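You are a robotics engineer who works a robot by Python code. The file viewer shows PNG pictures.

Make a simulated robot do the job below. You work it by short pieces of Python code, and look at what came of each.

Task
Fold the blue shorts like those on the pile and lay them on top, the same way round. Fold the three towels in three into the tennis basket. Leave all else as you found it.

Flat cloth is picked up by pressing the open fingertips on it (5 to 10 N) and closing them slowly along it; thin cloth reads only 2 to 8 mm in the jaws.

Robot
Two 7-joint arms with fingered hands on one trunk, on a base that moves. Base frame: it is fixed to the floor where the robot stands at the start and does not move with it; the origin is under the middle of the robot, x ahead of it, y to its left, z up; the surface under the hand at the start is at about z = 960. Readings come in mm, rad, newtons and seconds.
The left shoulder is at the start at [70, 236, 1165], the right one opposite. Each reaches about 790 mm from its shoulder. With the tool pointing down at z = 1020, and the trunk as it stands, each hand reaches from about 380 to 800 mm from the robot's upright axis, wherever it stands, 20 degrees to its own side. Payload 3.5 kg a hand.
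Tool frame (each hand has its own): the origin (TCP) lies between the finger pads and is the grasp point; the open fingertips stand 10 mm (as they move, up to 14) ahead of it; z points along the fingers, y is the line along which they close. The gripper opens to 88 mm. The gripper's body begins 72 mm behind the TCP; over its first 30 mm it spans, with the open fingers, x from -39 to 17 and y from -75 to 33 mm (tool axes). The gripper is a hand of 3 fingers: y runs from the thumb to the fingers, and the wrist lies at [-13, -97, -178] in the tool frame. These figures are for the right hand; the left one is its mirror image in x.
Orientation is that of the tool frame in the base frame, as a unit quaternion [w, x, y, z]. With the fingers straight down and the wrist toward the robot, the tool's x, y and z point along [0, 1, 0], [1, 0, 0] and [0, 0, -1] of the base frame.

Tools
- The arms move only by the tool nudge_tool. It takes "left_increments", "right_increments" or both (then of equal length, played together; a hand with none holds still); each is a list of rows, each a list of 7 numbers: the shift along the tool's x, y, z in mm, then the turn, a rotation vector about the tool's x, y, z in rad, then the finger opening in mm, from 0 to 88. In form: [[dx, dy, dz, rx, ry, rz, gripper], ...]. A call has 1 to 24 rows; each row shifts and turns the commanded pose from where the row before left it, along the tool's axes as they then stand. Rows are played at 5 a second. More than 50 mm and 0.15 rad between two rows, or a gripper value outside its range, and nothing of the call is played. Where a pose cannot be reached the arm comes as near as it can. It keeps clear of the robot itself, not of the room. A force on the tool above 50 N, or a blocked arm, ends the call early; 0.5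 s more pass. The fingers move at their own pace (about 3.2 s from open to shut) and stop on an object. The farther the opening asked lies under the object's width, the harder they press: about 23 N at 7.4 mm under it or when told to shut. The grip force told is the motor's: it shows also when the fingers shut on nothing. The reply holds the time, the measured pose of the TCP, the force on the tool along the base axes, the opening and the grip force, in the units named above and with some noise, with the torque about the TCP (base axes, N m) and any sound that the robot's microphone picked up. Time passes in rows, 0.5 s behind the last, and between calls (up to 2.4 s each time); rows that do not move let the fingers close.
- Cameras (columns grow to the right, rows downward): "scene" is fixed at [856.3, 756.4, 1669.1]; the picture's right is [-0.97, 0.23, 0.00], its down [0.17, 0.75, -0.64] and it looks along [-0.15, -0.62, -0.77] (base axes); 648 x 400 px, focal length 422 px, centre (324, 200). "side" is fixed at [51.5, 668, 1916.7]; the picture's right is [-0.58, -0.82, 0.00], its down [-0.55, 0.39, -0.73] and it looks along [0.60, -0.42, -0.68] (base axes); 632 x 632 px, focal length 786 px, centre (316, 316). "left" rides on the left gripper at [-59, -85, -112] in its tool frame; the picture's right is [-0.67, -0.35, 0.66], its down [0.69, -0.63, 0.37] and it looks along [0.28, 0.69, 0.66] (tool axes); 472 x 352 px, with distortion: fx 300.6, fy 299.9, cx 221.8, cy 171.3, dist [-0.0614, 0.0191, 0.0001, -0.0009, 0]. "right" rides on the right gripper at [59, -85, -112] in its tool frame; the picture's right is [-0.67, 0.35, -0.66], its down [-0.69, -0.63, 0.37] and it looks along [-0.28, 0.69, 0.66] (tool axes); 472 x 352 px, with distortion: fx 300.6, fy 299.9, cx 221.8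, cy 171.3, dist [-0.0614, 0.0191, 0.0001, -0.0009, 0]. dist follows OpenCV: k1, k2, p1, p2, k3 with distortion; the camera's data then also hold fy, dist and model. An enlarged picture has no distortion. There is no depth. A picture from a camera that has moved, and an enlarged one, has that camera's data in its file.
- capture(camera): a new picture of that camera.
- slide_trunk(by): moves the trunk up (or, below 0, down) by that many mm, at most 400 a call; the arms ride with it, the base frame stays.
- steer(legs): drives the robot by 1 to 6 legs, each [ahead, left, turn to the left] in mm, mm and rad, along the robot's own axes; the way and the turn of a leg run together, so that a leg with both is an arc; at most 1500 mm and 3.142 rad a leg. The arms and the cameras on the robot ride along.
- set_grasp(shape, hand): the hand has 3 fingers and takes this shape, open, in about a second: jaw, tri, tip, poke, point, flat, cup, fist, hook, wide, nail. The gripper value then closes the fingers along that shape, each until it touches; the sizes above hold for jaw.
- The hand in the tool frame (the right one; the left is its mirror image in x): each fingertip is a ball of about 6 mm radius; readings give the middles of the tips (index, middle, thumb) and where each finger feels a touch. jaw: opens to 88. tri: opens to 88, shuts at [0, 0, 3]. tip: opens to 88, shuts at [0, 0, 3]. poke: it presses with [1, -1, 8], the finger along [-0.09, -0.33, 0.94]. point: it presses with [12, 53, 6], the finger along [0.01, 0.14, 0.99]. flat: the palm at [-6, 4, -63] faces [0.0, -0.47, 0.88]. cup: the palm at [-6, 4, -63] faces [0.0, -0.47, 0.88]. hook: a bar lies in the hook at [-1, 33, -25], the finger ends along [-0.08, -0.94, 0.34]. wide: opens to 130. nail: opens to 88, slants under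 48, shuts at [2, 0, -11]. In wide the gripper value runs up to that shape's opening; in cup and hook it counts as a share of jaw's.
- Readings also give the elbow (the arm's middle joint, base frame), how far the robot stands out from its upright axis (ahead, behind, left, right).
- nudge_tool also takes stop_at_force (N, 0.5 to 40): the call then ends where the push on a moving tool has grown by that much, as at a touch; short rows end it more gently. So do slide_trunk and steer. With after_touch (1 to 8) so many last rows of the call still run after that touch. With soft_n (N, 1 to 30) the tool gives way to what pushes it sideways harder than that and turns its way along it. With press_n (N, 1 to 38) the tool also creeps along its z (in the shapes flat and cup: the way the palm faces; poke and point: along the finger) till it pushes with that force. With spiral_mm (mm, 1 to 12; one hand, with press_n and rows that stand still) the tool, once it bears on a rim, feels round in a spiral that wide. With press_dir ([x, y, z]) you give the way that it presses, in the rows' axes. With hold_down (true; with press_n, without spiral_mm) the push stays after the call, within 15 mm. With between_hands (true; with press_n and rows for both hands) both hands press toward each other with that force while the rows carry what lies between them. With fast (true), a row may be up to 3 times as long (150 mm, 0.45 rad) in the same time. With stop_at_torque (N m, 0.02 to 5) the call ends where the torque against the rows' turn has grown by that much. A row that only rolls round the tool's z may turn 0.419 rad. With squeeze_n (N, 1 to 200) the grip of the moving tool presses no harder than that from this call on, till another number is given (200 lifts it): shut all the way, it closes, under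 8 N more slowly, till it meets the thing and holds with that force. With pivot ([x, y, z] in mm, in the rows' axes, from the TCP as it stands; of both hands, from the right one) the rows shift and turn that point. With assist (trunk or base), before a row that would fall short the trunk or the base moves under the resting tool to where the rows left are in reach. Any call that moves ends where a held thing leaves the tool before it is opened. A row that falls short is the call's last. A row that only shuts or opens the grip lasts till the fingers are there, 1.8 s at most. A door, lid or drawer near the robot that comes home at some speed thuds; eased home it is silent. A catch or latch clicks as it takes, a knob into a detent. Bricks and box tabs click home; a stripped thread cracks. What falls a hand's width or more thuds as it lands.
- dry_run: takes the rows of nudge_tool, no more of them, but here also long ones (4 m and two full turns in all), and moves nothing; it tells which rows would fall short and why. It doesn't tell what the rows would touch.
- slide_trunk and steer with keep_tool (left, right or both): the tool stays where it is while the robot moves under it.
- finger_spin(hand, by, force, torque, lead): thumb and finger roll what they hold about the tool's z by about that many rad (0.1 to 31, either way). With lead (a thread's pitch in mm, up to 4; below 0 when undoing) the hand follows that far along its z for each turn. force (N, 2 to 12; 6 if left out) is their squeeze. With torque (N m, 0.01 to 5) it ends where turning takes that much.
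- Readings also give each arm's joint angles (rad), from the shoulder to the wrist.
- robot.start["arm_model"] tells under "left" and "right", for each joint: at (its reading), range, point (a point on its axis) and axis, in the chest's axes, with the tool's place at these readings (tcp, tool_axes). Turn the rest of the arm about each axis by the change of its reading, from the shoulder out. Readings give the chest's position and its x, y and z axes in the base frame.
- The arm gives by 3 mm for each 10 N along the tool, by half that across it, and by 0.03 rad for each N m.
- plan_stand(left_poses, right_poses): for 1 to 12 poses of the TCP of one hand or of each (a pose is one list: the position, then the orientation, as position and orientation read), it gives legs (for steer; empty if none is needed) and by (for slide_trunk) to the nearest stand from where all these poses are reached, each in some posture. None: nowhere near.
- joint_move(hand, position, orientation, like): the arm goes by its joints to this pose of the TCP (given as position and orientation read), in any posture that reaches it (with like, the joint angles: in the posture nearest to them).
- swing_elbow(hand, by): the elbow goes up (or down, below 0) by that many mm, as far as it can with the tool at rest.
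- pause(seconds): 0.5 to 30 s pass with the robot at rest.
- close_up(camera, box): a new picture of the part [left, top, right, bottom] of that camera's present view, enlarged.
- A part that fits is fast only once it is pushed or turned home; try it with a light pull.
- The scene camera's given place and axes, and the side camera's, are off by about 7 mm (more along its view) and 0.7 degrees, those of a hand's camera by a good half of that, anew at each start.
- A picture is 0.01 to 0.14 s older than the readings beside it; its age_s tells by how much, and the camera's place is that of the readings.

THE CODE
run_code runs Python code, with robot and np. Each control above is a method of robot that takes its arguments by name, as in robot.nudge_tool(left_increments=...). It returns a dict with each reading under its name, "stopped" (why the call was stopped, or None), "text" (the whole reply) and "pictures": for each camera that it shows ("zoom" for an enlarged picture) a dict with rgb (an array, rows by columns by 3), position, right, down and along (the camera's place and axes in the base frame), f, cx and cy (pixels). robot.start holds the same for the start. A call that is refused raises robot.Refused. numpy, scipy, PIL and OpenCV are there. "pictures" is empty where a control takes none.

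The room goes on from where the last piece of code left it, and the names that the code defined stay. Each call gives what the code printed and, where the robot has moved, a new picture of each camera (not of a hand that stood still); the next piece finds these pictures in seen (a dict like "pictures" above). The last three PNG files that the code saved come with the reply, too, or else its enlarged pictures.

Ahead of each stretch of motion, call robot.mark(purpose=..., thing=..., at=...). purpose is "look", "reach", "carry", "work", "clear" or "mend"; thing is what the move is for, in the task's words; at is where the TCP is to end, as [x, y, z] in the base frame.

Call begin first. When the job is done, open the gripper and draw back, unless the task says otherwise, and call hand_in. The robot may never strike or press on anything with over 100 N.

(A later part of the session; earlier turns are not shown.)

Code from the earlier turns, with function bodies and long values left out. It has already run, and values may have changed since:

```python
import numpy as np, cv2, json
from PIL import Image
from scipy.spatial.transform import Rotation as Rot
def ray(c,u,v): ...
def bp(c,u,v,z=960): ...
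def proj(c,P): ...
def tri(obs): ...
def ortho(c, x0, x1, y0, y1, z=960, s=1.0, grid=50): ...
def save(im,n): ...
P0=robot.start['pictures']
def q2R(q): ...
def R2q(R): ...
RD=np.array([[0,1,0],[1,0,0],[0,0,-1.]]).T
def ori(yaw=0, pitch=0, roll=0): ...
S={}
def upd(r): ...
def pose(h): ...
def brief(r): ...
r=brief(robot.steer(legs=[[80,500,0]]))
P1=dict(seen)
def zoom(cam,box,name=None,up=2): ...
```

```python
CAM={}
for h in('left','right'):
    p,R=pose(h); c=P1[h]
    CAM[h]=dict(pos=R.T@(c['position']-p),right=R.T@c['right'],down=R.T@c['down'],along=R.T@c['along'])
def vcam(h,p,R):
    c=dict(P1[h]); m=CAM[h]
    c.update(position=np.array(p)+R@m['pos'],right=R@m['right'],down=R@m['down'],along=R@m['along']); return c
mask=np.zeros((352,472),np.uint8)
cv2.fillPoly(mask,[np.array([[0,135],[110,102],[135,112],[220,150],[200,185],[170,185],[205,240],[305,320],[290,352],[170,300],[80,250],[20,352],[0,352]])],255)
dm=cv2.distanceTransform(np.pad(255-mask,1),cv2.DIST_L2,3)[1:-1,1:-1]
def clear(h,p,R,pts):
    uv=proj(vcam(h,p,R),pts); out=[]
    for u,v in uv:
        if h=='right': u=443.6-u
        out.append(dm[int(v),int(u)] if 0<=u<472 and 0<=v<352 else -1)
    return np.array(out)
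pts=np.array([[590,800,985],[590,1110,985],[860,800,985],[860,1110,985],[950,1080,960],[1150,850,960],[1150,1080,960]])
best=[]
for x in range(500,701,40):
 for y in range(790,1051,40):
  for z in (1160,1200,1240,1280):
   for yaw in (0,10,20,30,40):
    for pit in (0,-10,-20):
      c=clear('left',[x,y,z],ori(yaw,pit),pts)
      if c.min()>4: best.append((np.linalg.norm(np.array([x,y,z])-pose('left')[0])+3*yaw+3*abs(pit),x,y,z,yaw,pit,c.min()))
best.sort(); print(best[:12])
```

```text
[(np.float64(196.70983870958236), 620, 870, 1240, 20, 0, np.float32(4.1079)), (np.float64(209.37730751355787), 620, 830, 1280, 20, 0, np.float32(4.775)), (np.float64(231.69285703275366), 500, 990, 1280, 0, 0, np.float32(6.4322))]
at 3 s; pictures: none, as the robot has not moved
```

```python
from scipy.spatial.transform import Slerp
from scipy.interpolate import CubicSpline
def rows_from(p0,R0,seq):
    # seq: list of (p,R,g) absolute, one per row
    rows=[];p=np.array(p0,float);R=R0
    for (p1,R1,g) in seq:
        d=R.T@(np.array(p1)-p); w=Rot.from_matrix(R.T@R1).as_rotvec()
        rows.append([*map(float,d),*map(float,w),float(g)]); p=np.array(p1,float);R=R1
    return rows
def ease(t): return 0.5*t+0.5*(t*t*(3-2*t))
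def seg(p0,R0,g0,way,n=None,step=40,rstep=0.12,e=True):
    # way: list of (p,R,g); a smooth curve through them
    P=[np.array(p0,float)]+[np.array(w[0],float) for w in way]; Rs=[R0]+[w[1] for w in way]; G=[g0]+[w[2] for w in way]
    L=[0]
    for i in range(1,len(P)):
        a=Rot.from_matrix(Rs[i-1].T@Rs[i]).magnitude()
        L.append(L[-1]+max(np.linalg.norm(P[i]-P[i-1])/step,a/rstep,1e-3))
    L=np.array(L)
    if n is None: n=max(1,int(np.ceil(L[-1]*(1.25 if e else 1))))
    from scipy.interpolate import PchipInterpolator
    cs=PchipInterpolator(L,np.array(P)) if len(P)>2 else (lambda s:P[0]+(P[1]-P[0])*s/L[-1])
    sl=Slerp(L,Rot.from_matrix(np.array(Rs)))
    out=[]
    for i in range(1,n+1):
        t=i/n; s=min(L[-1],L[-1]*(ease(t) if e else t))
        out.append((np.array(cs(s)),sl(s).as_matrix(),float(np.interp(s,L,G))))
    return out
GR={'left':88,'right':88}
def plan(n=None,step=40,rstep=0.12,e=True,**ways):
    seqs={h:seg(*pose(h),GR[h],w,n=n,step=step,rstep=rstep,e=e) for h,w in ways.items()}
    m=max(len(s) for s in seqs.values())
    seqs={h:seg(*pose(h),GR[h],w,n=m,step=step,rstep=rstep,e=e) for h,w in ways.items()}
    return {h+'_increments':rows_from(*pose(h),s) for h,s in seqs.items()}
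def run(rows,quiet=False,**kw):
    m=len(next(iter(rows.values())))
    k=int(np.ceil(m/24)); sz=int(np.ceil(m/k))
    for i in range(0,m,sz):
        r=robot.nudge_tool(**{a:b[i:i+sz] for a,b in rows.items()},**kw); upd(r)
        for a,b in rows.items(): GR[a.split('_')[0]]=b[i:i+sz][-1][6]
        if r.get('stopped'): break
    if not quiet: brief(r)
    return r
def dry(rows):
    r=robot.dry_run(**{a:b[:24] for a,b in rows.items()}); print(r['text']); return r
rows=plan(left=[([620,880,1250],ori(24,0),88)])
dry(rows)
robot.mark(purpose='look',thing='pile of shorts',at=[620,880,1250])
r=run(rows)
```

```text
every row is in reach
left fingertips at the last pose, as now bent (base frame): [[665.0, 893.0, 1250.0], [660.0, 907.0, 1249.0], [573.0, 858.0, 1251.0]]
t 5.6 stopped: None
  left [618.6, 877.9, 1251.6] y [0.91 0.41 0.  ] z [ 0.  0. -1.] F [0.2, 0.7, -0.6] w 87.6 gf 0.1 elbow [321.0, 969.0, 1262.0]
  right [613.0, 372.5, 1132.4] y [ 1. -0. -0.] z [ 0.  0. -1.] F [0.0, -1.4, 0.5] w 87.6 gf 0.1 elbow [376.0, 107.0, 1300.0]
  base [84.5, 502.6, -0.002] chest [94.1, 501.4, 1157.2] trunk [-234.0, 221.0]
   left joints allow a turn about the tool's z of : [1.571, -1.396]
at 6 s; pictures: scene, left, side
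```

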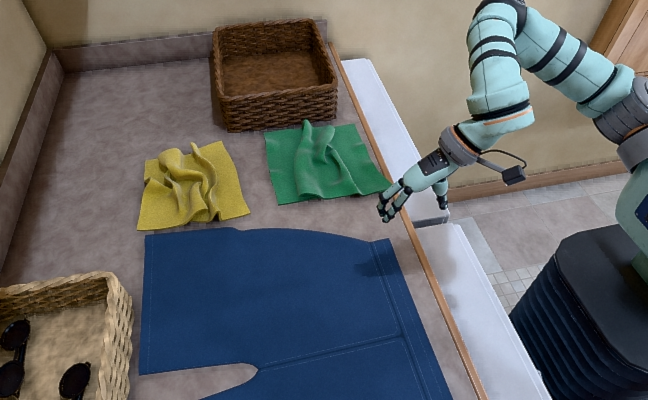

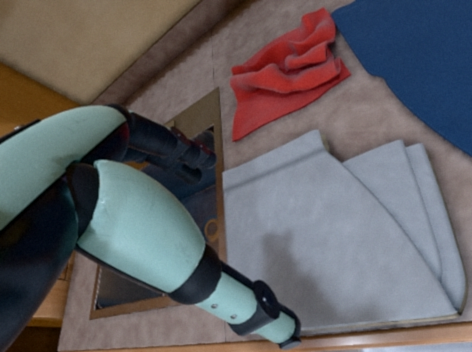

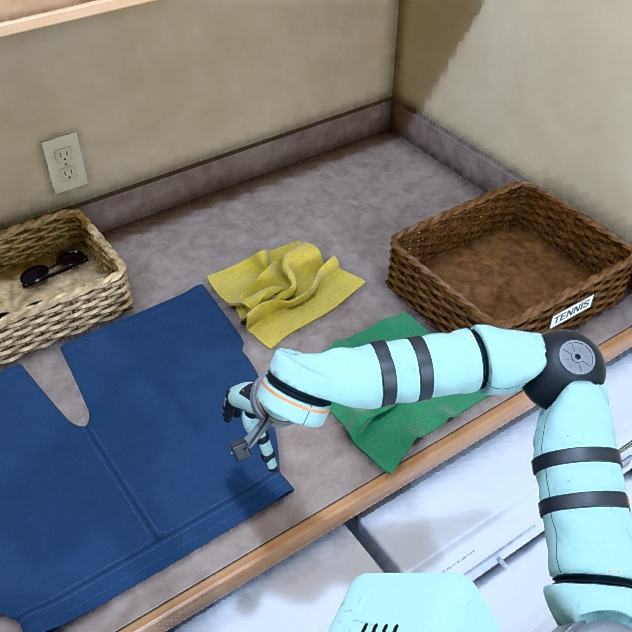

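```python
P2=dict(seen)
zp=zoom('left',[200,110,472,352],'z1.png')
zr=zoom('left',[215,0,385,150],'z2.png')
save(ortho(zp,540,920,740,1180,z=985,s=2.2,grid=50),'o_pile.png')
# heights by two views
a=P1['left'];b=P2['left']
for n,u,v in [('hem corner top',(240,134),(402,140)),('hem corner 2',(253,131),(420,143)),('near right',(308,250),(459,314)),('red corner',(201,103),(351,75))]:
    print(n,tri([(a,*u),(b,*v)]))
```

```text
hem corner top (array([781.14938027, 804.54228595, 986.90144858]), [0.5335321973889631, 0.533532197389171])
hem corner 2 (array([770.54040733, 787.91373602, 982.30424228]), [0.2986354189089205, 0.2986354189089471])
near right (array([581.89572801, 817.69980547, 986.64841874]), [0.10142114314500672, 0.10142114314514793])
red corner (array([930.70546155, 832.28847973, 977.85226611]), [0.33516655128836775, 0.33516655128833234])
at 6 s; pictures: z1.png, z2.png, o_pile.png
```

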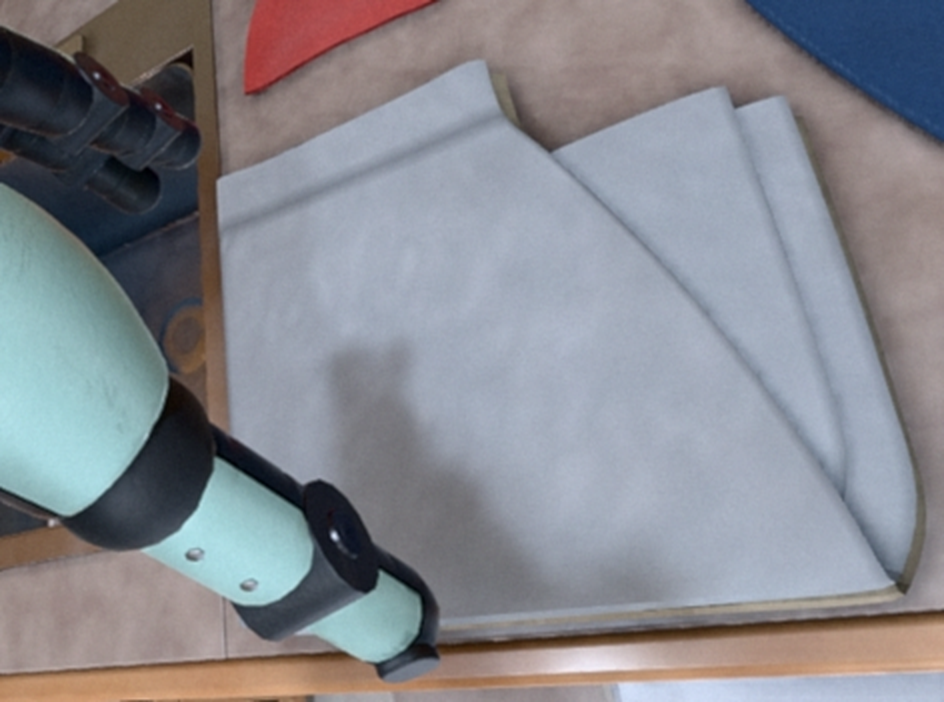

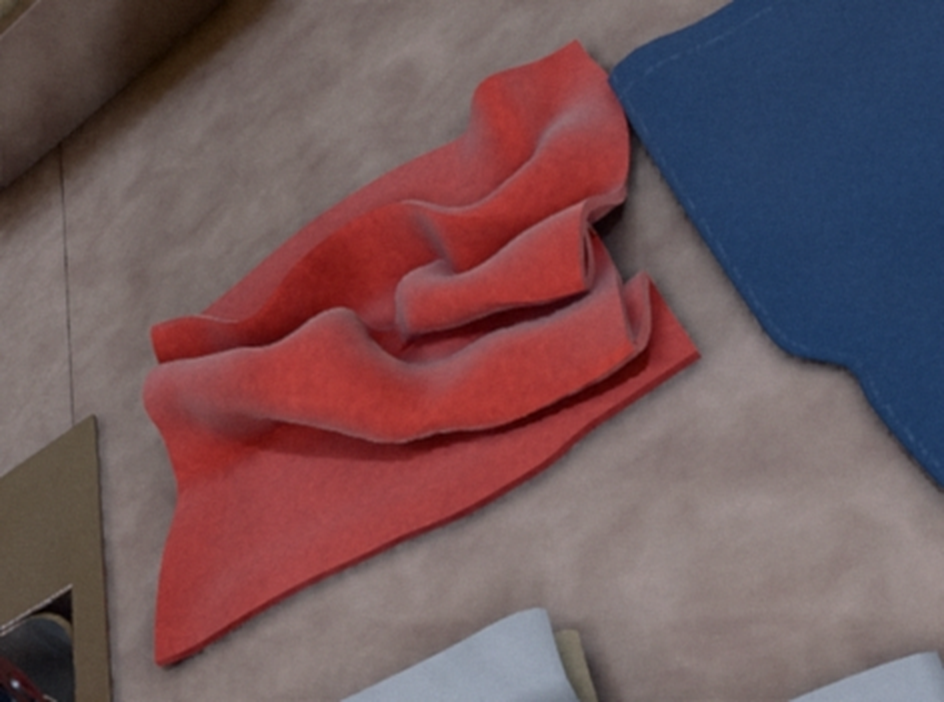

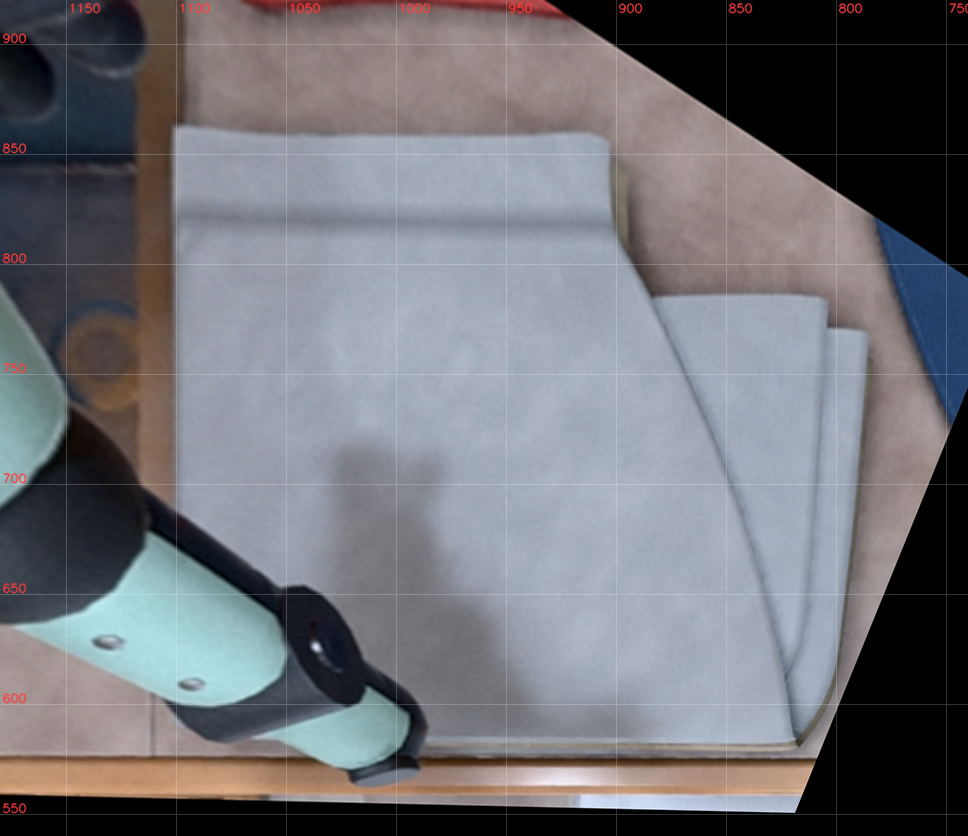

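```python
def dry_pose(h,p,R):
    rows=rows_from(*pose(h),[(p,R,88)])
    return robot.dry_run(**{h+'_increments':rows})
B=np.array([84.5,502.6,0])
for X in (700,750,800,850,900):
  for p in (0,20,40):
    r=dry_pose('left',B+[X,236,965],ori(0,p)); print(X,p,r['text'].split('left fingertips')[0])
print(r)
```

```text
700 0 every row is in reach

700 20 every row is in reach

700 40 every row is in reach

750 0 every row is in reach

750 20 every row is in reach

750 40 every row is in reach

800 0 left hand would fall short: row 1 (row 1: the arm is stretched; short by 68.0 mm and 0.07 rad; the last pose is in reach with the trunk moved by -150.0 mm; with assist the robot looks for a place from which the rows are in reach)

800 20 every row is in reach

800 40 every row is in reach

850 0 left hand would fall short: row 1 (row 1: the arm is stretched; short by 138.0 mm and 0.122 rad; no clear posture reaches the last pose from here; it does with the base 100.0 mm ahead and 0.0 to the left and the trunk moved by -150.0; with assist the robot looks for a place from which the rows are in reach)

850 20 left hand would fall short: row 1 (row 1: the arm is stretched; short by 66.0 mm and 0.07 rad; the last pose is in reach with the trunk moved by -100.0 mm; with assist the robot looks for a place from which the rows are in reach)

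850 40 left hand would fall short: row 1 (row 1: the arm is stretched; short by 21.0 mm and 0.035 rad; the last pose is in reach with the trunk moved by -150.0 mm; with assist the robot looks for a place from which the rows are in reach)

900 0 left hand would fall short: row 1 (row 1: the arm is stretched; short by 203.0 mm and 0.175 rad; no clear posture reaches the last pose from here; it does with the base 200.0 mm ahead and 0.0 to the left; with assist the robot looks for a place from which the rows are in reach)

900 20 left hand would fall short: row 1 (row 1: the arm is stretched; short by 138.0 mm and 0.157 rad; no clear posture reaches the last pose from here; it does with the base 100.0 mm ahead and 0.0 to the left and the trunk moved by -150.0; with assist the robot looks for a place from which the rows are in reach)

900 40 left hand would fall short: row 1 (row 1: the arm is stretched; short by 86.0 mm and 0.14 rad; the last pose is in reach with the trunk moved by -150.0 mm; with assist the robot looks for a place from which the rows are in reach)

{'stopped': None, 'text': 'left hand would fall short: row 1 (row 1: the arm is stretched; short by 86.0 mm and 0.14 rad; the last pose is in reach with the trunk moved by -150.0 mm; with assist the robot looks for a place from which the rows are in reach)\nleft fingertips at the last pose, as now bent (base frame): [[1023.0, 735.0, 995.0], [1024.0, 749.0, 995.0], [946.0, 739.0, 932.0]]', 'left hand would fall short': 'row 1 (row 1: the arm is stretched; short by 86.0 mm and 0.14 rad; the last pose is in reach with the trunk moved by -150.0 mm; with assist the robot looks for a place from which the rows are in reach)', 'left fingertips at the last pose, as now bent (base frame)': [[1023.0, 735.0, 995.0], [1024.0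, 749.0, 995.0], [946.0, 739.0, 932.0]], 'pictures': {}}
at 6 s; pictures: scene, side
```

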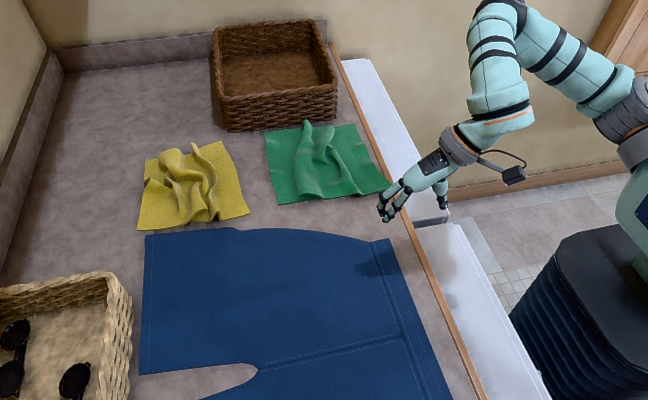

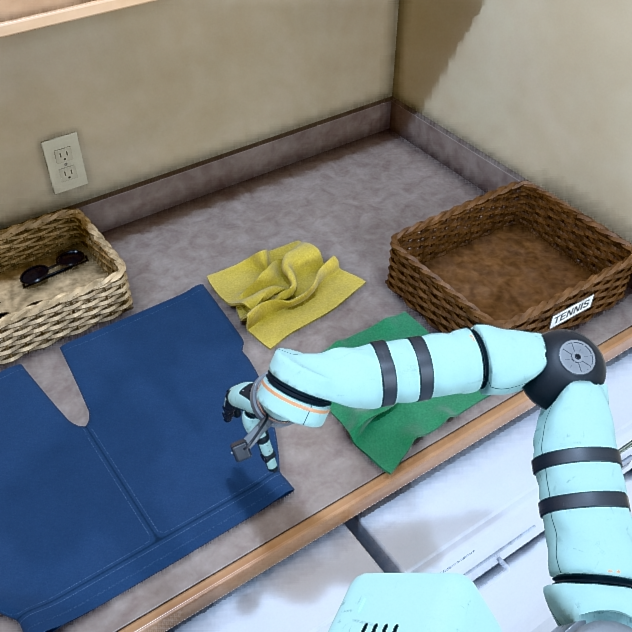

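```python
def PZ(p,R): return [*map(float,p)]+R2q(R)
def ps(**k):
    r=robot.plan_stand(**k); return r['legs'],r['by']
for x in (900,930,960,990):
    print(x,'sym',ps(left_poses=[PZ([x,740,965],ori(0,0))],right_poses=[PZ([x,270,965],ori(0,0))]))
for x in (930,960,990,1020,1050):
  for yl in (0,):
    print(x,'start',ps(left_poses=[PZ([x,800,965],ori(yl,0))],right_poses=[PZ([570,690,965],ori(45,0))]))
    print(x,'all',ps(left_poses=[PZ([x,800,965],ori(yl,0)),PZ([x,500,1200],ori(0,20)),PZ([x,215,975],ori(-30,25))],right_poses=[PZ([570,690,965],ori(45,0)),PZ([570,325,975],ori(30,0))]))
za=zoom('scene',[480,180,648,400],'z1.png')
zb=zoom('side',[300,400,632,632],'z2.png')
```

```text
900 sym (None, None)
930 sym (None, None)
960 sym (None, None)
990 sym (None, None)
930 start ([[0.0, 225.0, 0.0], [0.0, 0.0, -0.524]], -100.0)
930 all (None, None)
960 start ([[75.0, 450.0, 0.0], [0.0, 0.0, -0.524]], -200.0)
960 all (None, None)
990 start ([[150.0, 675.0, 0.0], [0.0, 0.0, -1.047]], -200.0)
990 all (None, None)
1020 start (None, None)
1020 all (None, None)
1050 start (None, None)
1050 all (None, None)
at 6 s; pictures: scene, side, z1.png, z2.png
```

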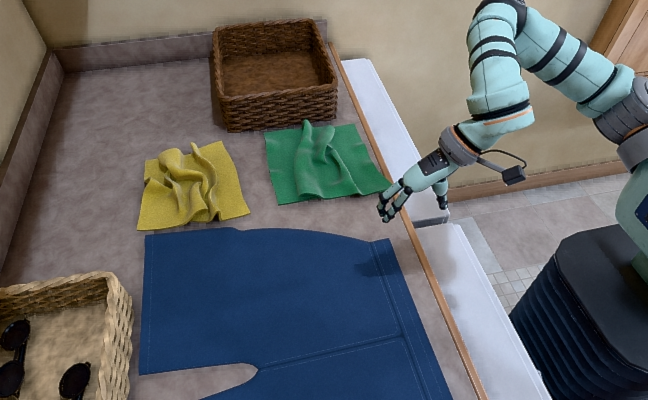

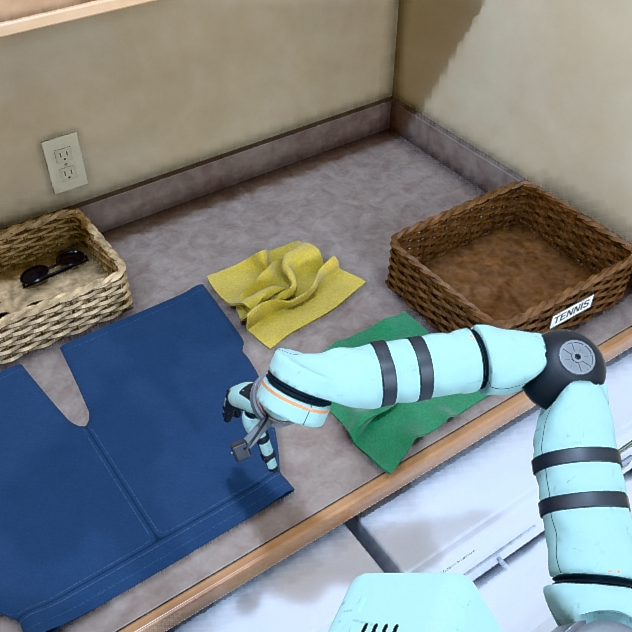

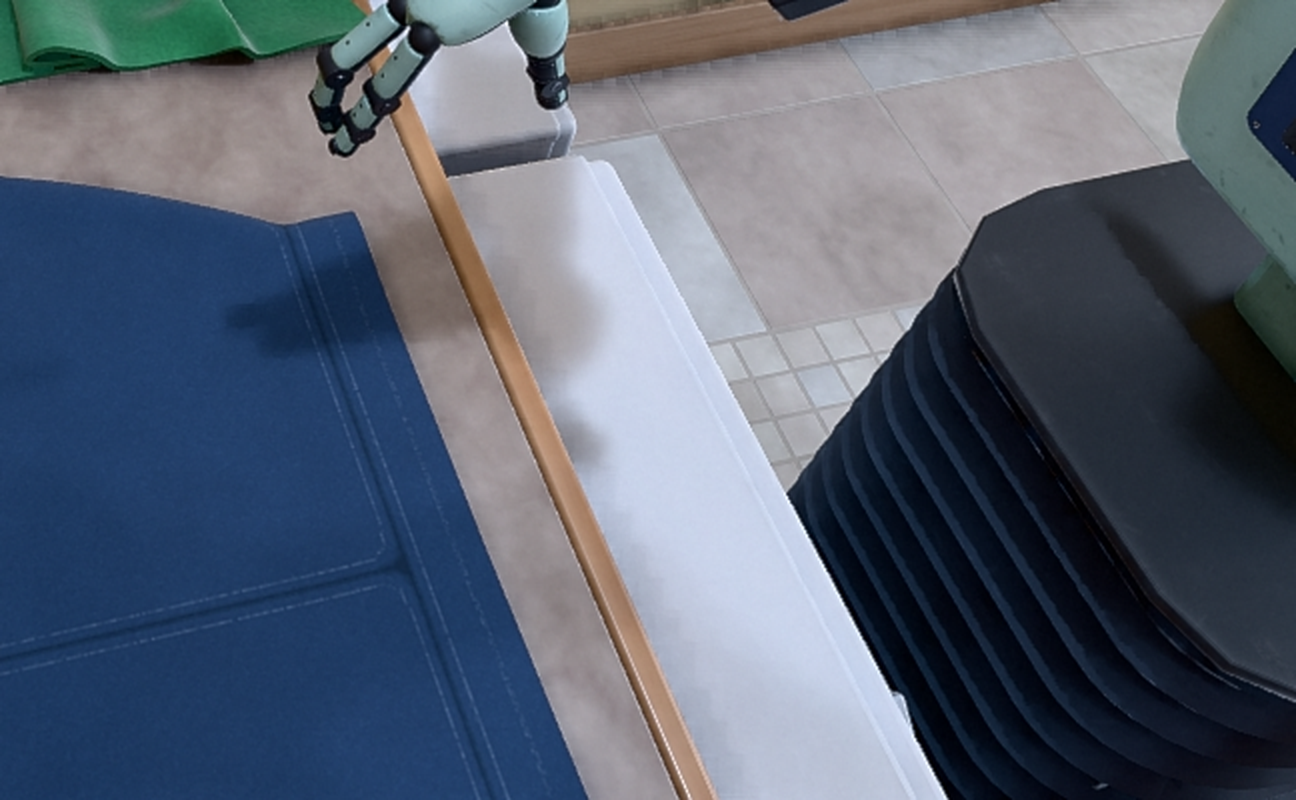

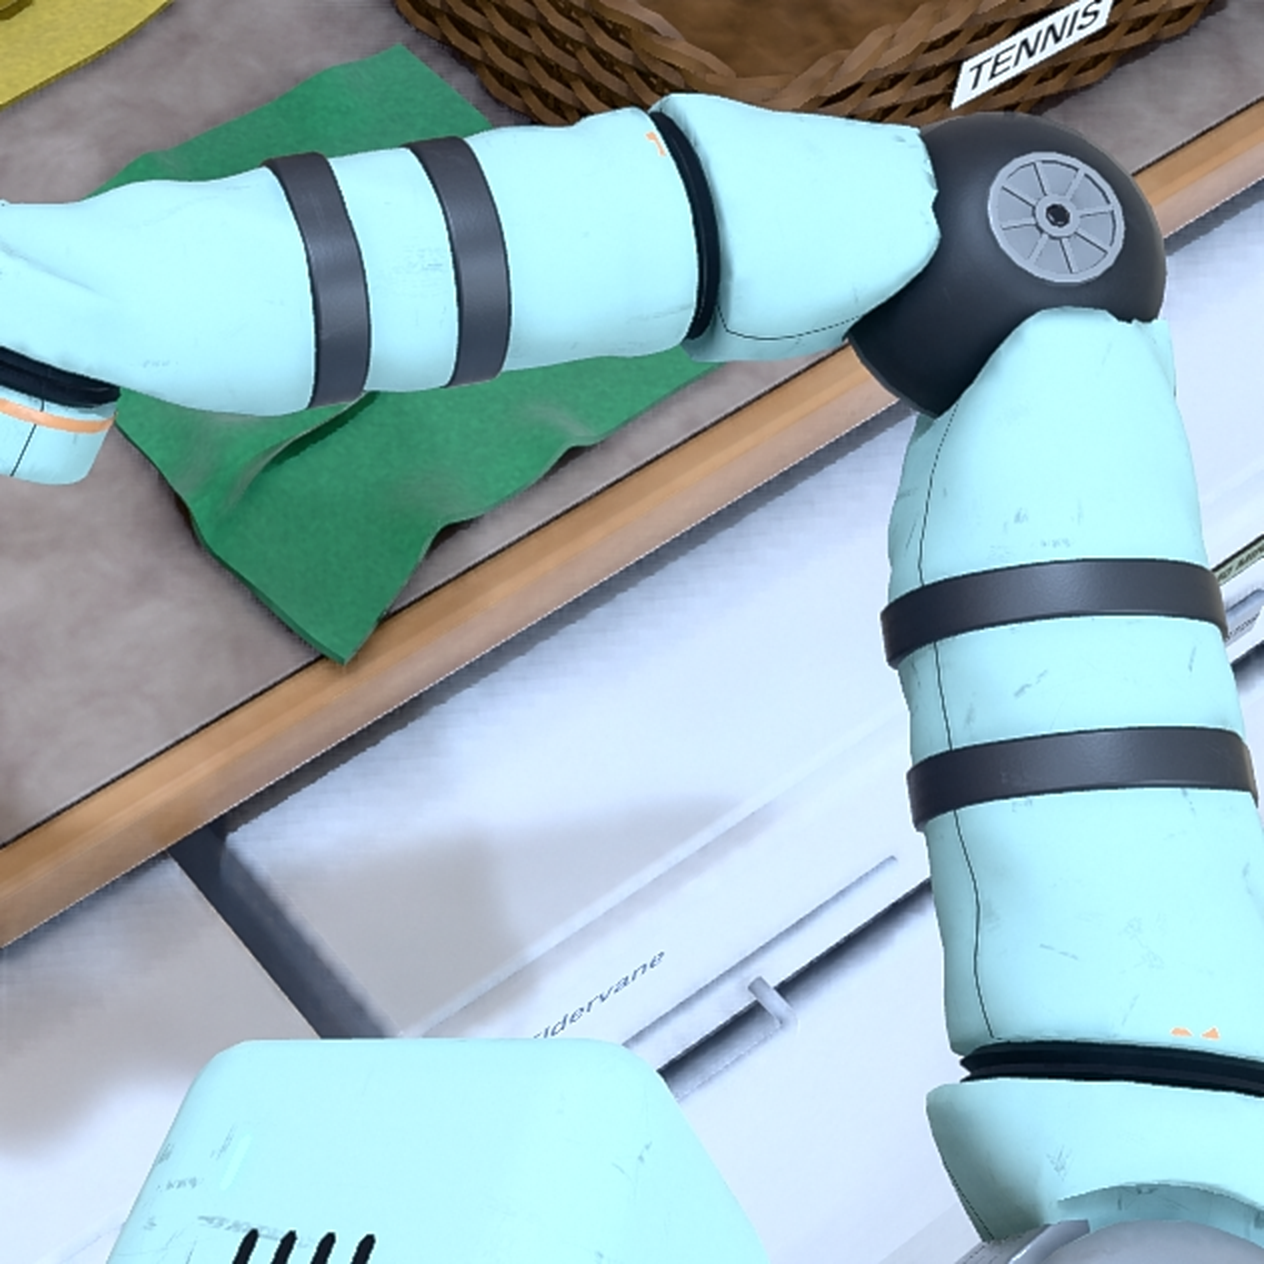

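```python
def shifted(c,d):
    c=dict(c); c['position']=np.array(c['position'])-np.array(d); return c
# pedestal plate in robot frame
c0=shifted(P0['scene'],[-4.5,0.9,0]); c1=shifted(za,[84.5,502.6,0])
im=Image.fromarray(P0['scene']['rgb']).crop((430,60,648,340)).resize((218*4,280*4),Image.LANCZOS); im.save('z1.png')
im=Image.fromarray(P0['left']['rgb']).crop((280,180,472,352)).resize((192*5,172*5),Image.LANCZOS); im.save('z2.png')
for z in (800,850,900,950):
    print(z,[bp(c1,u/2,v/2,z).round() for u,v in [(985,215),(955,275),(975,345),(1145,600),(1225,672),(1045,188)]])
for z in (0,100,200): print('base',z,[bp(c0,u,v,z).round() for u,v in [(509,305),(555,280),(530,312)]])
# washer top front edge
for z in (850,880,910):
    print(z,'scene',bp(za,610/2,165/2,z).round(),bp(za,945/2,795/2,z).round(),'side',bp(zb,420/2,1030/2,z).round(),bp(zb,880/2,700/2,z).round(),'handle',bp(P0['side'],470,595,z-100).round())
```

```text
800 [array([  57., -195.,  800.]), array([ 104., -157.,  800.]), array([ 122., -107.,  800.]), array([123.,  64., 800.]), array([106., 109., 800.]), array([   3., -206.,  800.])]
850 [array([  98., -169.,  850.]), array([ 143., -133.,  850.]), array([159., -86., 850.]), array([160.,  74., 850.]), array([144., 118., 850.]), array([  47., -180.,  850.])]
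900 [array([ 139., -144.,  900.]), array([ 181., -110.,  900.]), array([197., -65., 900.]), array([197.,  85., 900.]), array([182., 126., 900.]), array([  92., -153.,  900.])]
950 [array([ 180., -118.,  950.]), array([220., -86., 950.]), array([234., -44., 950.]), array([235.,  96., 950.]), array([221., 134., 950.]), array([ 136., -127.,  950.])]
base 0 [array([-93., 144.,  -0.]), array([-352.,   82.,    0.]), array([-163.,  193.,    0.])]
base 100 [array([-35., 181., 100.]), array([-279.,  122.,  100.]), array([-101.,  227.,  100.])]
base 200 [array([ 22., 217., 200.]), array([-207.,  162.,  200.]), array([-40., 261., 200.])]
850 scene [401. 241. 850.] [405. 641. 850.] side [461. 207. 850.] [465. -53. 850.] handle [412. 115. 750.]
880 scene [418. 260. 880.] [422. 645. 880.] side [449. 220. 880.] [453. -33. 880.] handle [403. 129. 780.]
910 scene [434. 279. 910.] [438. 649. 910.] side [438. 233. 910.] [442. -12. 910.] handle [393. 143. 810.]
at 6 s; pictures: z1.png, z2.png
```

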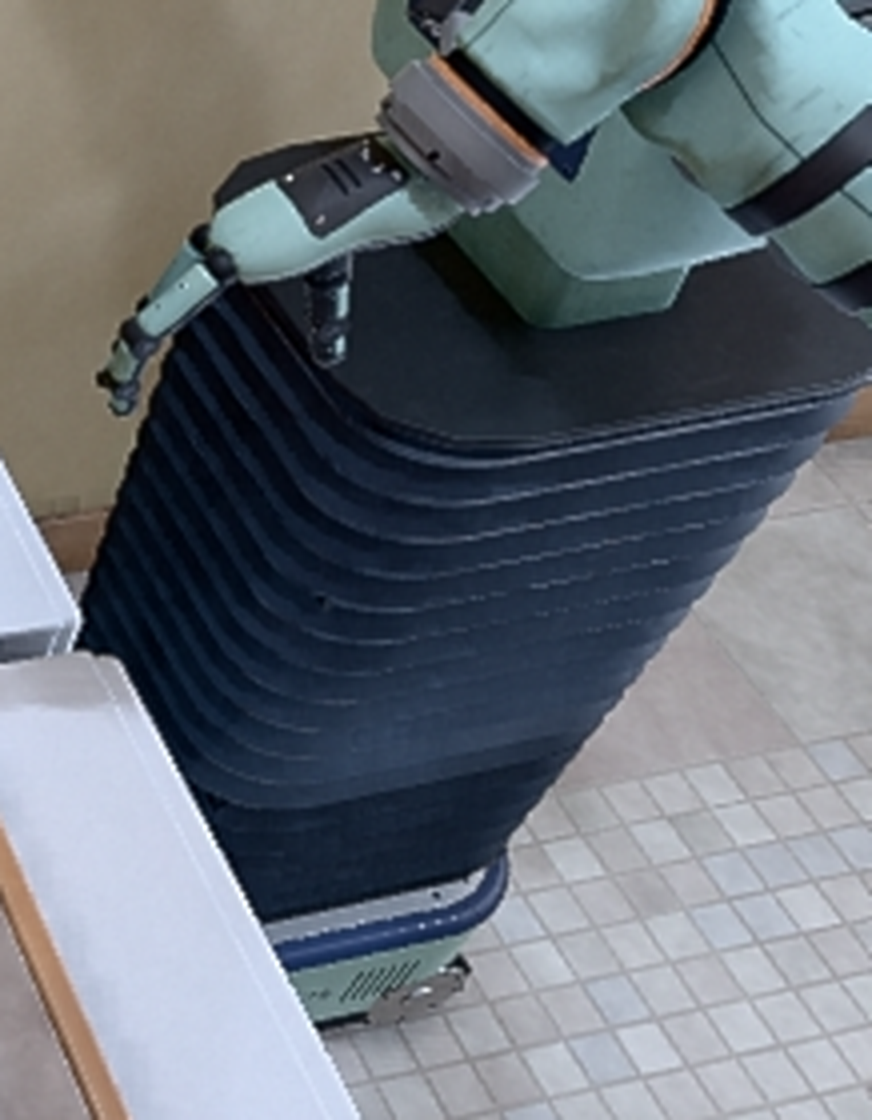

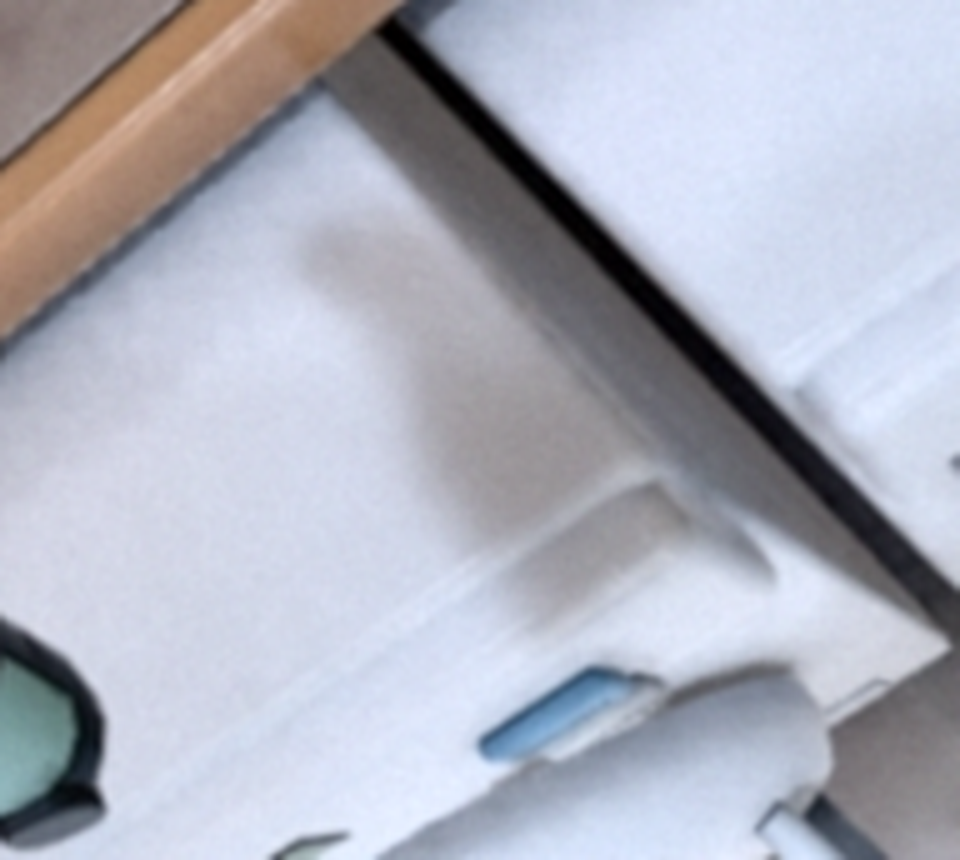

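```python
c=P0['left']
for n,(u,v) in dict(handle=(780,820),handle2=(830,858),door=(830,760),door2=(790,680),btn=(560,710),corner=(950,650)).items():
    print(n,[bp(c,280+u/5,180+v/5,z).round() for z in (800,600,400,0)])
from scipy.optimize import least_squares
AM=robot.start['arm_model']
def rotm(a,t):
    a=np.asarray(a)/np.linalg.norm(a); K=np.array([[0,-a[2],a[1]],[a[2],0,-a[0]],[-a[1],a[0],0]]); return np.eye(3)+np.sin(t)*K+(1-np.cos(t))*K@K
def fk_chest(h,q):
    m=AM[h]; R=np.eye(3); t=np.zeros(3); pts=[]
    for i in range(7):
        p=np.array(m['point'][i]); pts.append(R@p+t)
        Ri=rotm(m['axis'][i],q[i]-m['at'][i])
        t=R@(p-Ri@p)+t; R=R@Ri
    return R@np.array(m['tcp'])+t, R@np.array(m['tool_axes']).T, np.array(pts)
def chest_now(): return np.array(S['chest position']),np.array(S['chest axes']).T
def fk(h,q,ch=None):
    cp,cR=ch or chest_now(); p,R,pts=fk_chest(h,q); return cp+cR@p,cR@R,cp+pts@cR.T
def ik(h,p,R,ch=None,q0=None):
    q0=np.array(S[h+'_joint angles'] if q0 is None else q0); rg=np.array(AM[h]['range']); lo=rg[:,0]+0.05;hi=rg[:,1]-0.05
    lo[3]=0.25
    def f(q):
        a,B_,_=fk(h,q,ch); return np.r_[a-p,200*Rot.from_matrix(B_.T@R).as_rotvec(),0.5*(q-q0)]
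    s=least_squares(f,np.clip(q0,lo+1e-3,hi-1e-3),bounds=(lo,hi),max_nfev=60)
    return s.x,float(np.linalg.norm(s.fun[:6]))
for h in('left','right'):
    p,R,pts=fk(h,S[h+'_joint angles']); print(h,p.round(),S[h+'_position'],pts.round())
    W=pts[5]; print('wrist in tool',R.T@(W-p),'upper',np.linalg.norm(pts[3]-pts[1]),'fore',np.linalg.norm(pts[5]-pts[3]))
for X in (750,770,800): print(X,ik('left',B+[X,236,965],ori(0,0)))
```

```text
handle [array([391., 302., 800.]), array([399., 331., 600.]), array([407., 359., 400.]), array([424., 416.,   0.])]
handle2 [array([380., 299., 800.]), array([384., 326., 600.]), array([387., 353., 400.]), array([395., 407.,   0.])]
door [array([396., 284., 800.]), array([406., 305., 600.]), array([416., 326., 400.]), array([436., 367.,   0.])]
door2 [array([413., 279., 800.]), array([430., 298., 600.]), array([448., 316., 400.]), array([483., 353.,   0.])]
btn [array([434., 329., 800.]), array([460., 369., 600.]), array([487., 409., 400.]), array([540., 489.,   0.])]
corner [array([401., 246., 800.]), array([414., 251., 600.]), array([426., 256., 400.]), array([452., 266.,   0.])]
left [ 615.  878. 1255.] [618.6, 877.9, 1251.6] [[ 131.  674. 1153.]
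 [ 153.  734. 1172.]
 [ 198.  809. 1194.]
 [ 321.  969. 1262.]
 [ 394.  948. 1321.]
 [ 520.  850. 1432.]
 [ 551.  863. 1388.]]
wrist in tool [  12.70874682  -96.88556503 -177.8491416 ] upper 302.51391664296716 fore 287.35642064746844
right [ 610.  372. 1136.] [613.0, 372.5, 1132.4] [[ 130.  328. 1153.]
 [ 152.  268. 1177.]
 [ 213.  213. 1213.]
 [ 376.  106. 1300.]
 [ 436.  180. 1312.]
 [ 512.  359. 1313.]
 [ 545.  359. 1269.]]
wrist in tool [ -12.7383417   -96.97852822 -177.83494691] upper 302.5151588482274 fore 287.309447447427
750 (array([ 1.54233899,  0.5407218 , -1.07270359,  0.43808499,  1.53462657,
       -1.0958331 ,  0.53759355]), 0.019231285875707518)
770 (array([ 1.62646533,  0.47071234, -1.49036898,  0.25      ,  1.94387097,
       -0.94561545,  0.39157765]), 12.001756382397753)
800 (array([ 1.62315379,  0.46548961, -1.542462  ,  0.25      ,  1.93842609,
       -0.84374137,  0.38621568]), 35.1463783585618)
at 6 s; pictures: none, as the robot has not moved
```

```python
rows=plan(left=[([648,682,1010],ori(0,0),56)],right=[([648,330,1010],ori(0,0),56)])
dry(rows)
robot.mark(purpose='reach',thing='blue shorts, waistband corners',at=[648,682,965])
r=run(rows)
```

```text
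every row is in reach
left fingertips at the last pose, as now bent (base frame): [[697.0, 677.0, 1008.0], [698.0, 691.0, 1007.0], [598.0, 682.0, 1009.0]]
right fingertips at the last pose, as now bent (base frame): [[696.0, 334.0, 1009.0], [697.0, 320.0, 1008.0], [597.0, 329.0, 1010.0]]
t 8.9 stopped: None
  left [647.9, 682.4, 1010.1] y [ 1.  0. -0.] z [-0.  0. -1.] F [-0.6, 1.6, -0.3] w 53.1 gf 0.1 elbow [386.0, 924.0, 1129.0]
  right [646.7, 329.6, 1011.6] y [ 1. -0. -0.] z [ 0.  0. -1.] F [-0.6, -1.1, 1.3] w 54.5 gf 0.1 elbow [384.0, 83.0, 1236.0]
  base [84.5, 502.6, -0.002] chest [94.3, 500.8, 1157.3] trunk [-234.0, 221.0]
   left joints allow a turn about the tool's z of : [2.269, -1.047]
   right joints allow a turn about the tool's z of : [2.618, -0.524]
at 9 s; pictures: scene, right, left, side
```

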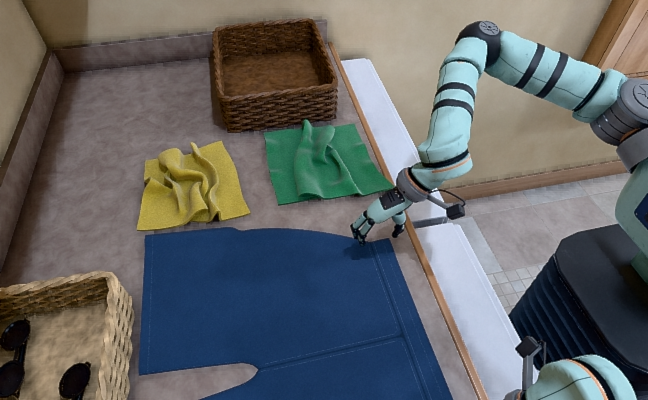

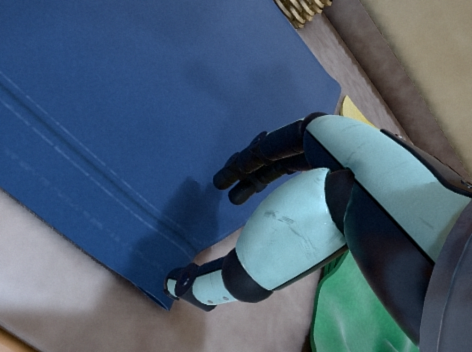

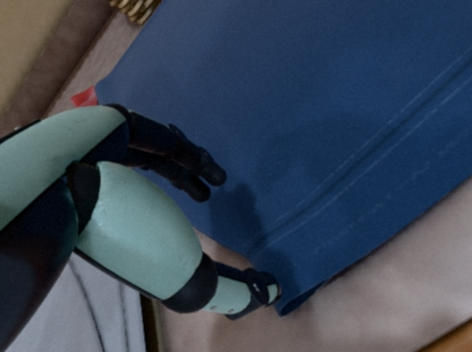

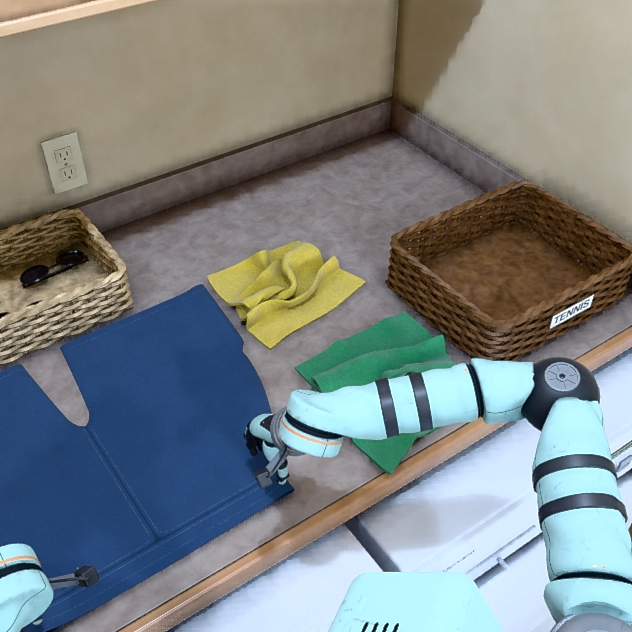

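```python
P3=dict(seen)
print(S['left_fingertips'],S['right_fingertips'])
print('R corner',tri([(P1['right'],149,306),(P3['right'],168,310)]))
print('L corner',tri([(P1['left'],385,154),(P3['left'],282,316)]))
a=ortho(P3['left'],520,800,480,800,z=962,s=2,grid=50); b=ortho(P3['right'],520,800,210,530,z=962,s=2,grid=50)
save(np.hstack([a,b]),'o1.png')
z=zoom('left',[220,230,400,340],'z1.png'); z=zoom('right',[80,220,240,340],'z2.png')
```

```text
[[-4.6, 33.5, 3.2], [9.8, 33.8, 2.6], [0.1, -33.9, 1.7]] [[4.9, 33.3, 3.6], [-8.9, 33.0, 2.8], [-0.2, -33.2, 2.6]]
R corner (array([612.09057408, 317.2136955 , 985.5388366 ]), [1.1818357356048748, 1.1818357356049494])
L corner (array([612.31398046, 697.55706821, 974.43306107]), [1.295206220698775, 1.2952062206986112])
at 9 s; pictures: o1.png, z1.png, z2.png
```

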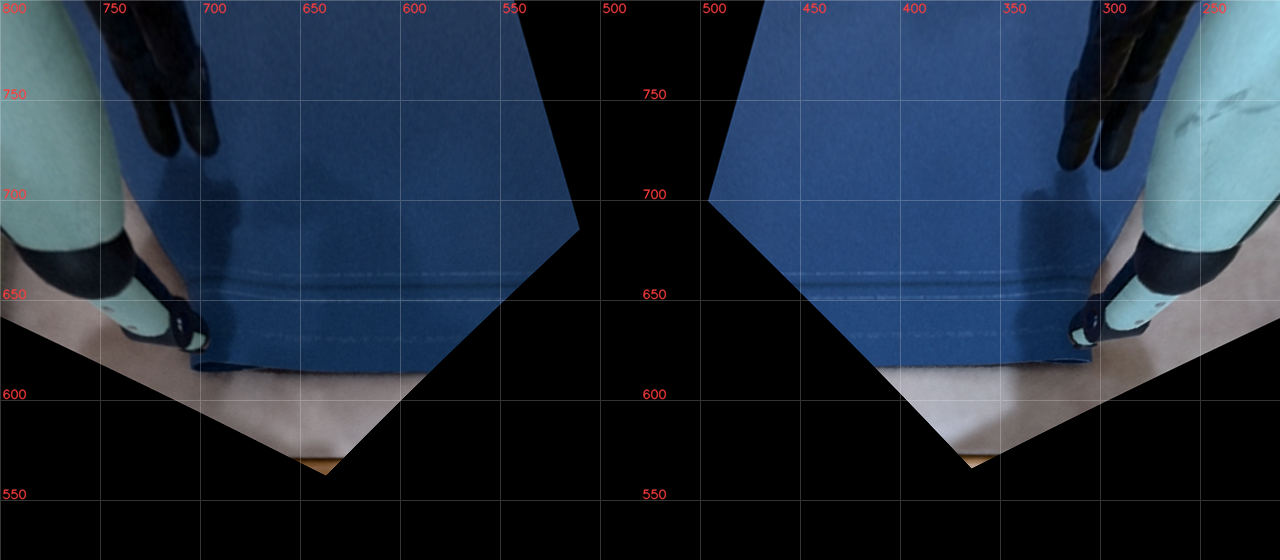

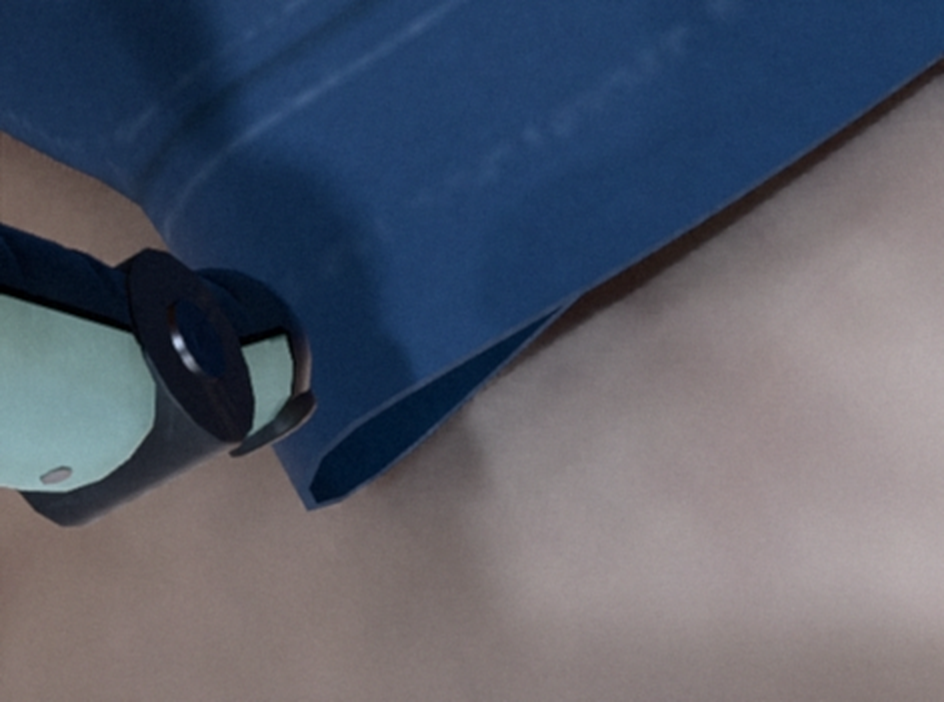

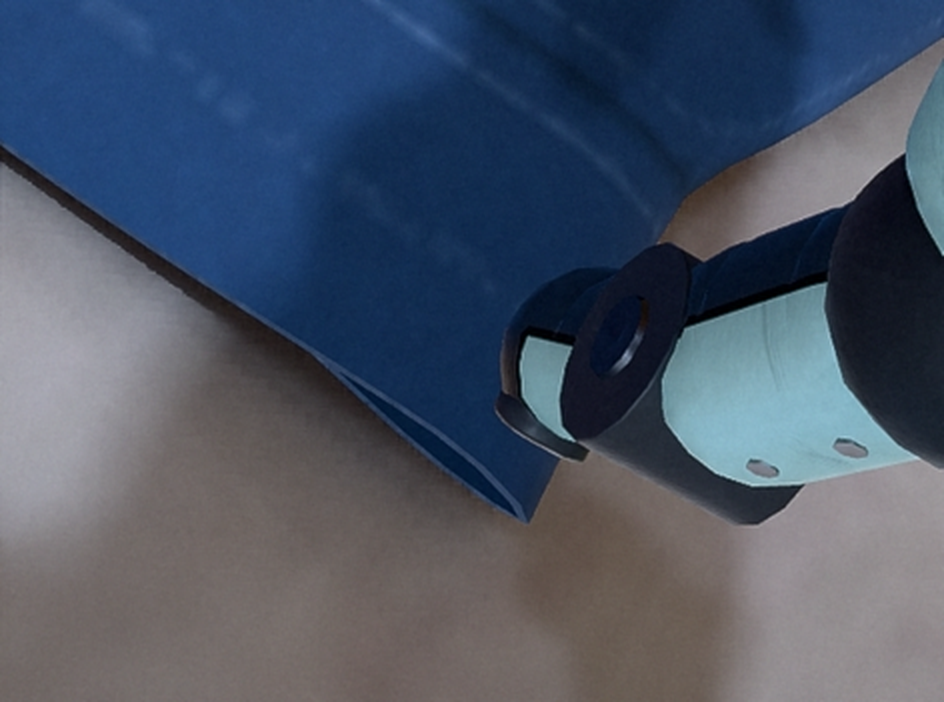

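```python
r=run(plan(left=[([654,682,984],ori(0,0),56)],right=[([655,328,984],ori(0,0),56)],n=2),quiet=True)
still=lambda g,n:[[0,0,0,0,0,0,g]]*n
r=brief(robot.nudge_tool(left_increments=still(56,6),right_increments=still(56,6),press_n=7))
print(r['text'])
```

```text
t 11.5 stopped: None
  left [654.3, 682.0, 970.9] y [ 1. -0.  0.] z [ 0. -0. -1.] F [1.6, 1.0, 7.9] w 53.4 gf 0.1 elbow [383.0, 922.0, 1105.0]
  right [654.7, 327.9, 977.8] y [ 1.  0. -0.] z [-0. -0. -1.] F [0.8, -1.0, 2.5] w 57.3 gf 0.0 elbow [391.0, 87.0, 1217.0]
  base [84.5, 502.6, -0.002] chest [93.4, 500.4, 1157.5] trunk [-234.0, 221.0]
   left_mean force : [0.51, 0.5, 1.82]
   right_mean force : [0.94, -0.72, 2.58]
   left joints allow a turn about the tool's z of : [2.443, -1.047]
   right joints allow a turn about the tool's z of : [2.443, -0.524]
t: 11.5
left_position: [654.3, 682.0, 970.9]
left_orientation: [0.003, 0.708, 0.706, 0.0]
left_wrist_force: [1.6, 1.0, 7.9]
left_mean force: [0.51, 0.5, 1.82]
left_moment: [-0.03, 0.24, -0.01]
left_grip_width: 53.4
left_grip_force: 0.1
left_shape: jaw
left_fingertips: [[-4.6, 33.5, 3.2], [9.8, 33.8, 2.6], [0.1, -33.9, 1.7]]
left_joint angles: [1.169, 0.965, -0.86, 1.82, 1.356, -1.674, 1.525]
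left_elbow: [383.0, 922.0, 1105.0]
right_position: [654.7, 327.9, 977.8]
right_orientation: [-0.001, 0.706, 0.708, -0.001]
right_wrist_force: [0.8, -1.0, 2.5]
right_mean force: [0.94, -0.72, 2.58]
right_moment: [0.08, 0.26, 0.04]
right_grip_width: 57.3
right_grip_force: 0.0
right_shape: jaw
right_fingertips: [[4.9, 33.8, 2.7], [-9.1, 34.3, 2.3], [0.1, -34.5, 3.4]]
right_joint angles: [1.649, 1.093, -1.506, 1.819, -2.431, 1.274, -2.224]
right_elbow: [391.0, 87.0, 1217.0]
left joints allow a turn about the tool's z of: [2.443, -1.047]
right joints allow a turn about the tool's z of: [2.443, -0.524]
trunk travel left (down, up): [-234.0, 221.0]
robot x, y, heading: [84.5, 502.6, -0.002]
stands out: [630.0, 240.0, 490.0, 480.0]
chest position: [93.4, 500.4, 1157.5]
chest axes: [[0.9913, -0.0013, -0.1318], [0.0013, 1.0, 0.0002], [0.1318, -0.0004, 0.9913]]
at 11 s; pictures: scene, right, left, side
```

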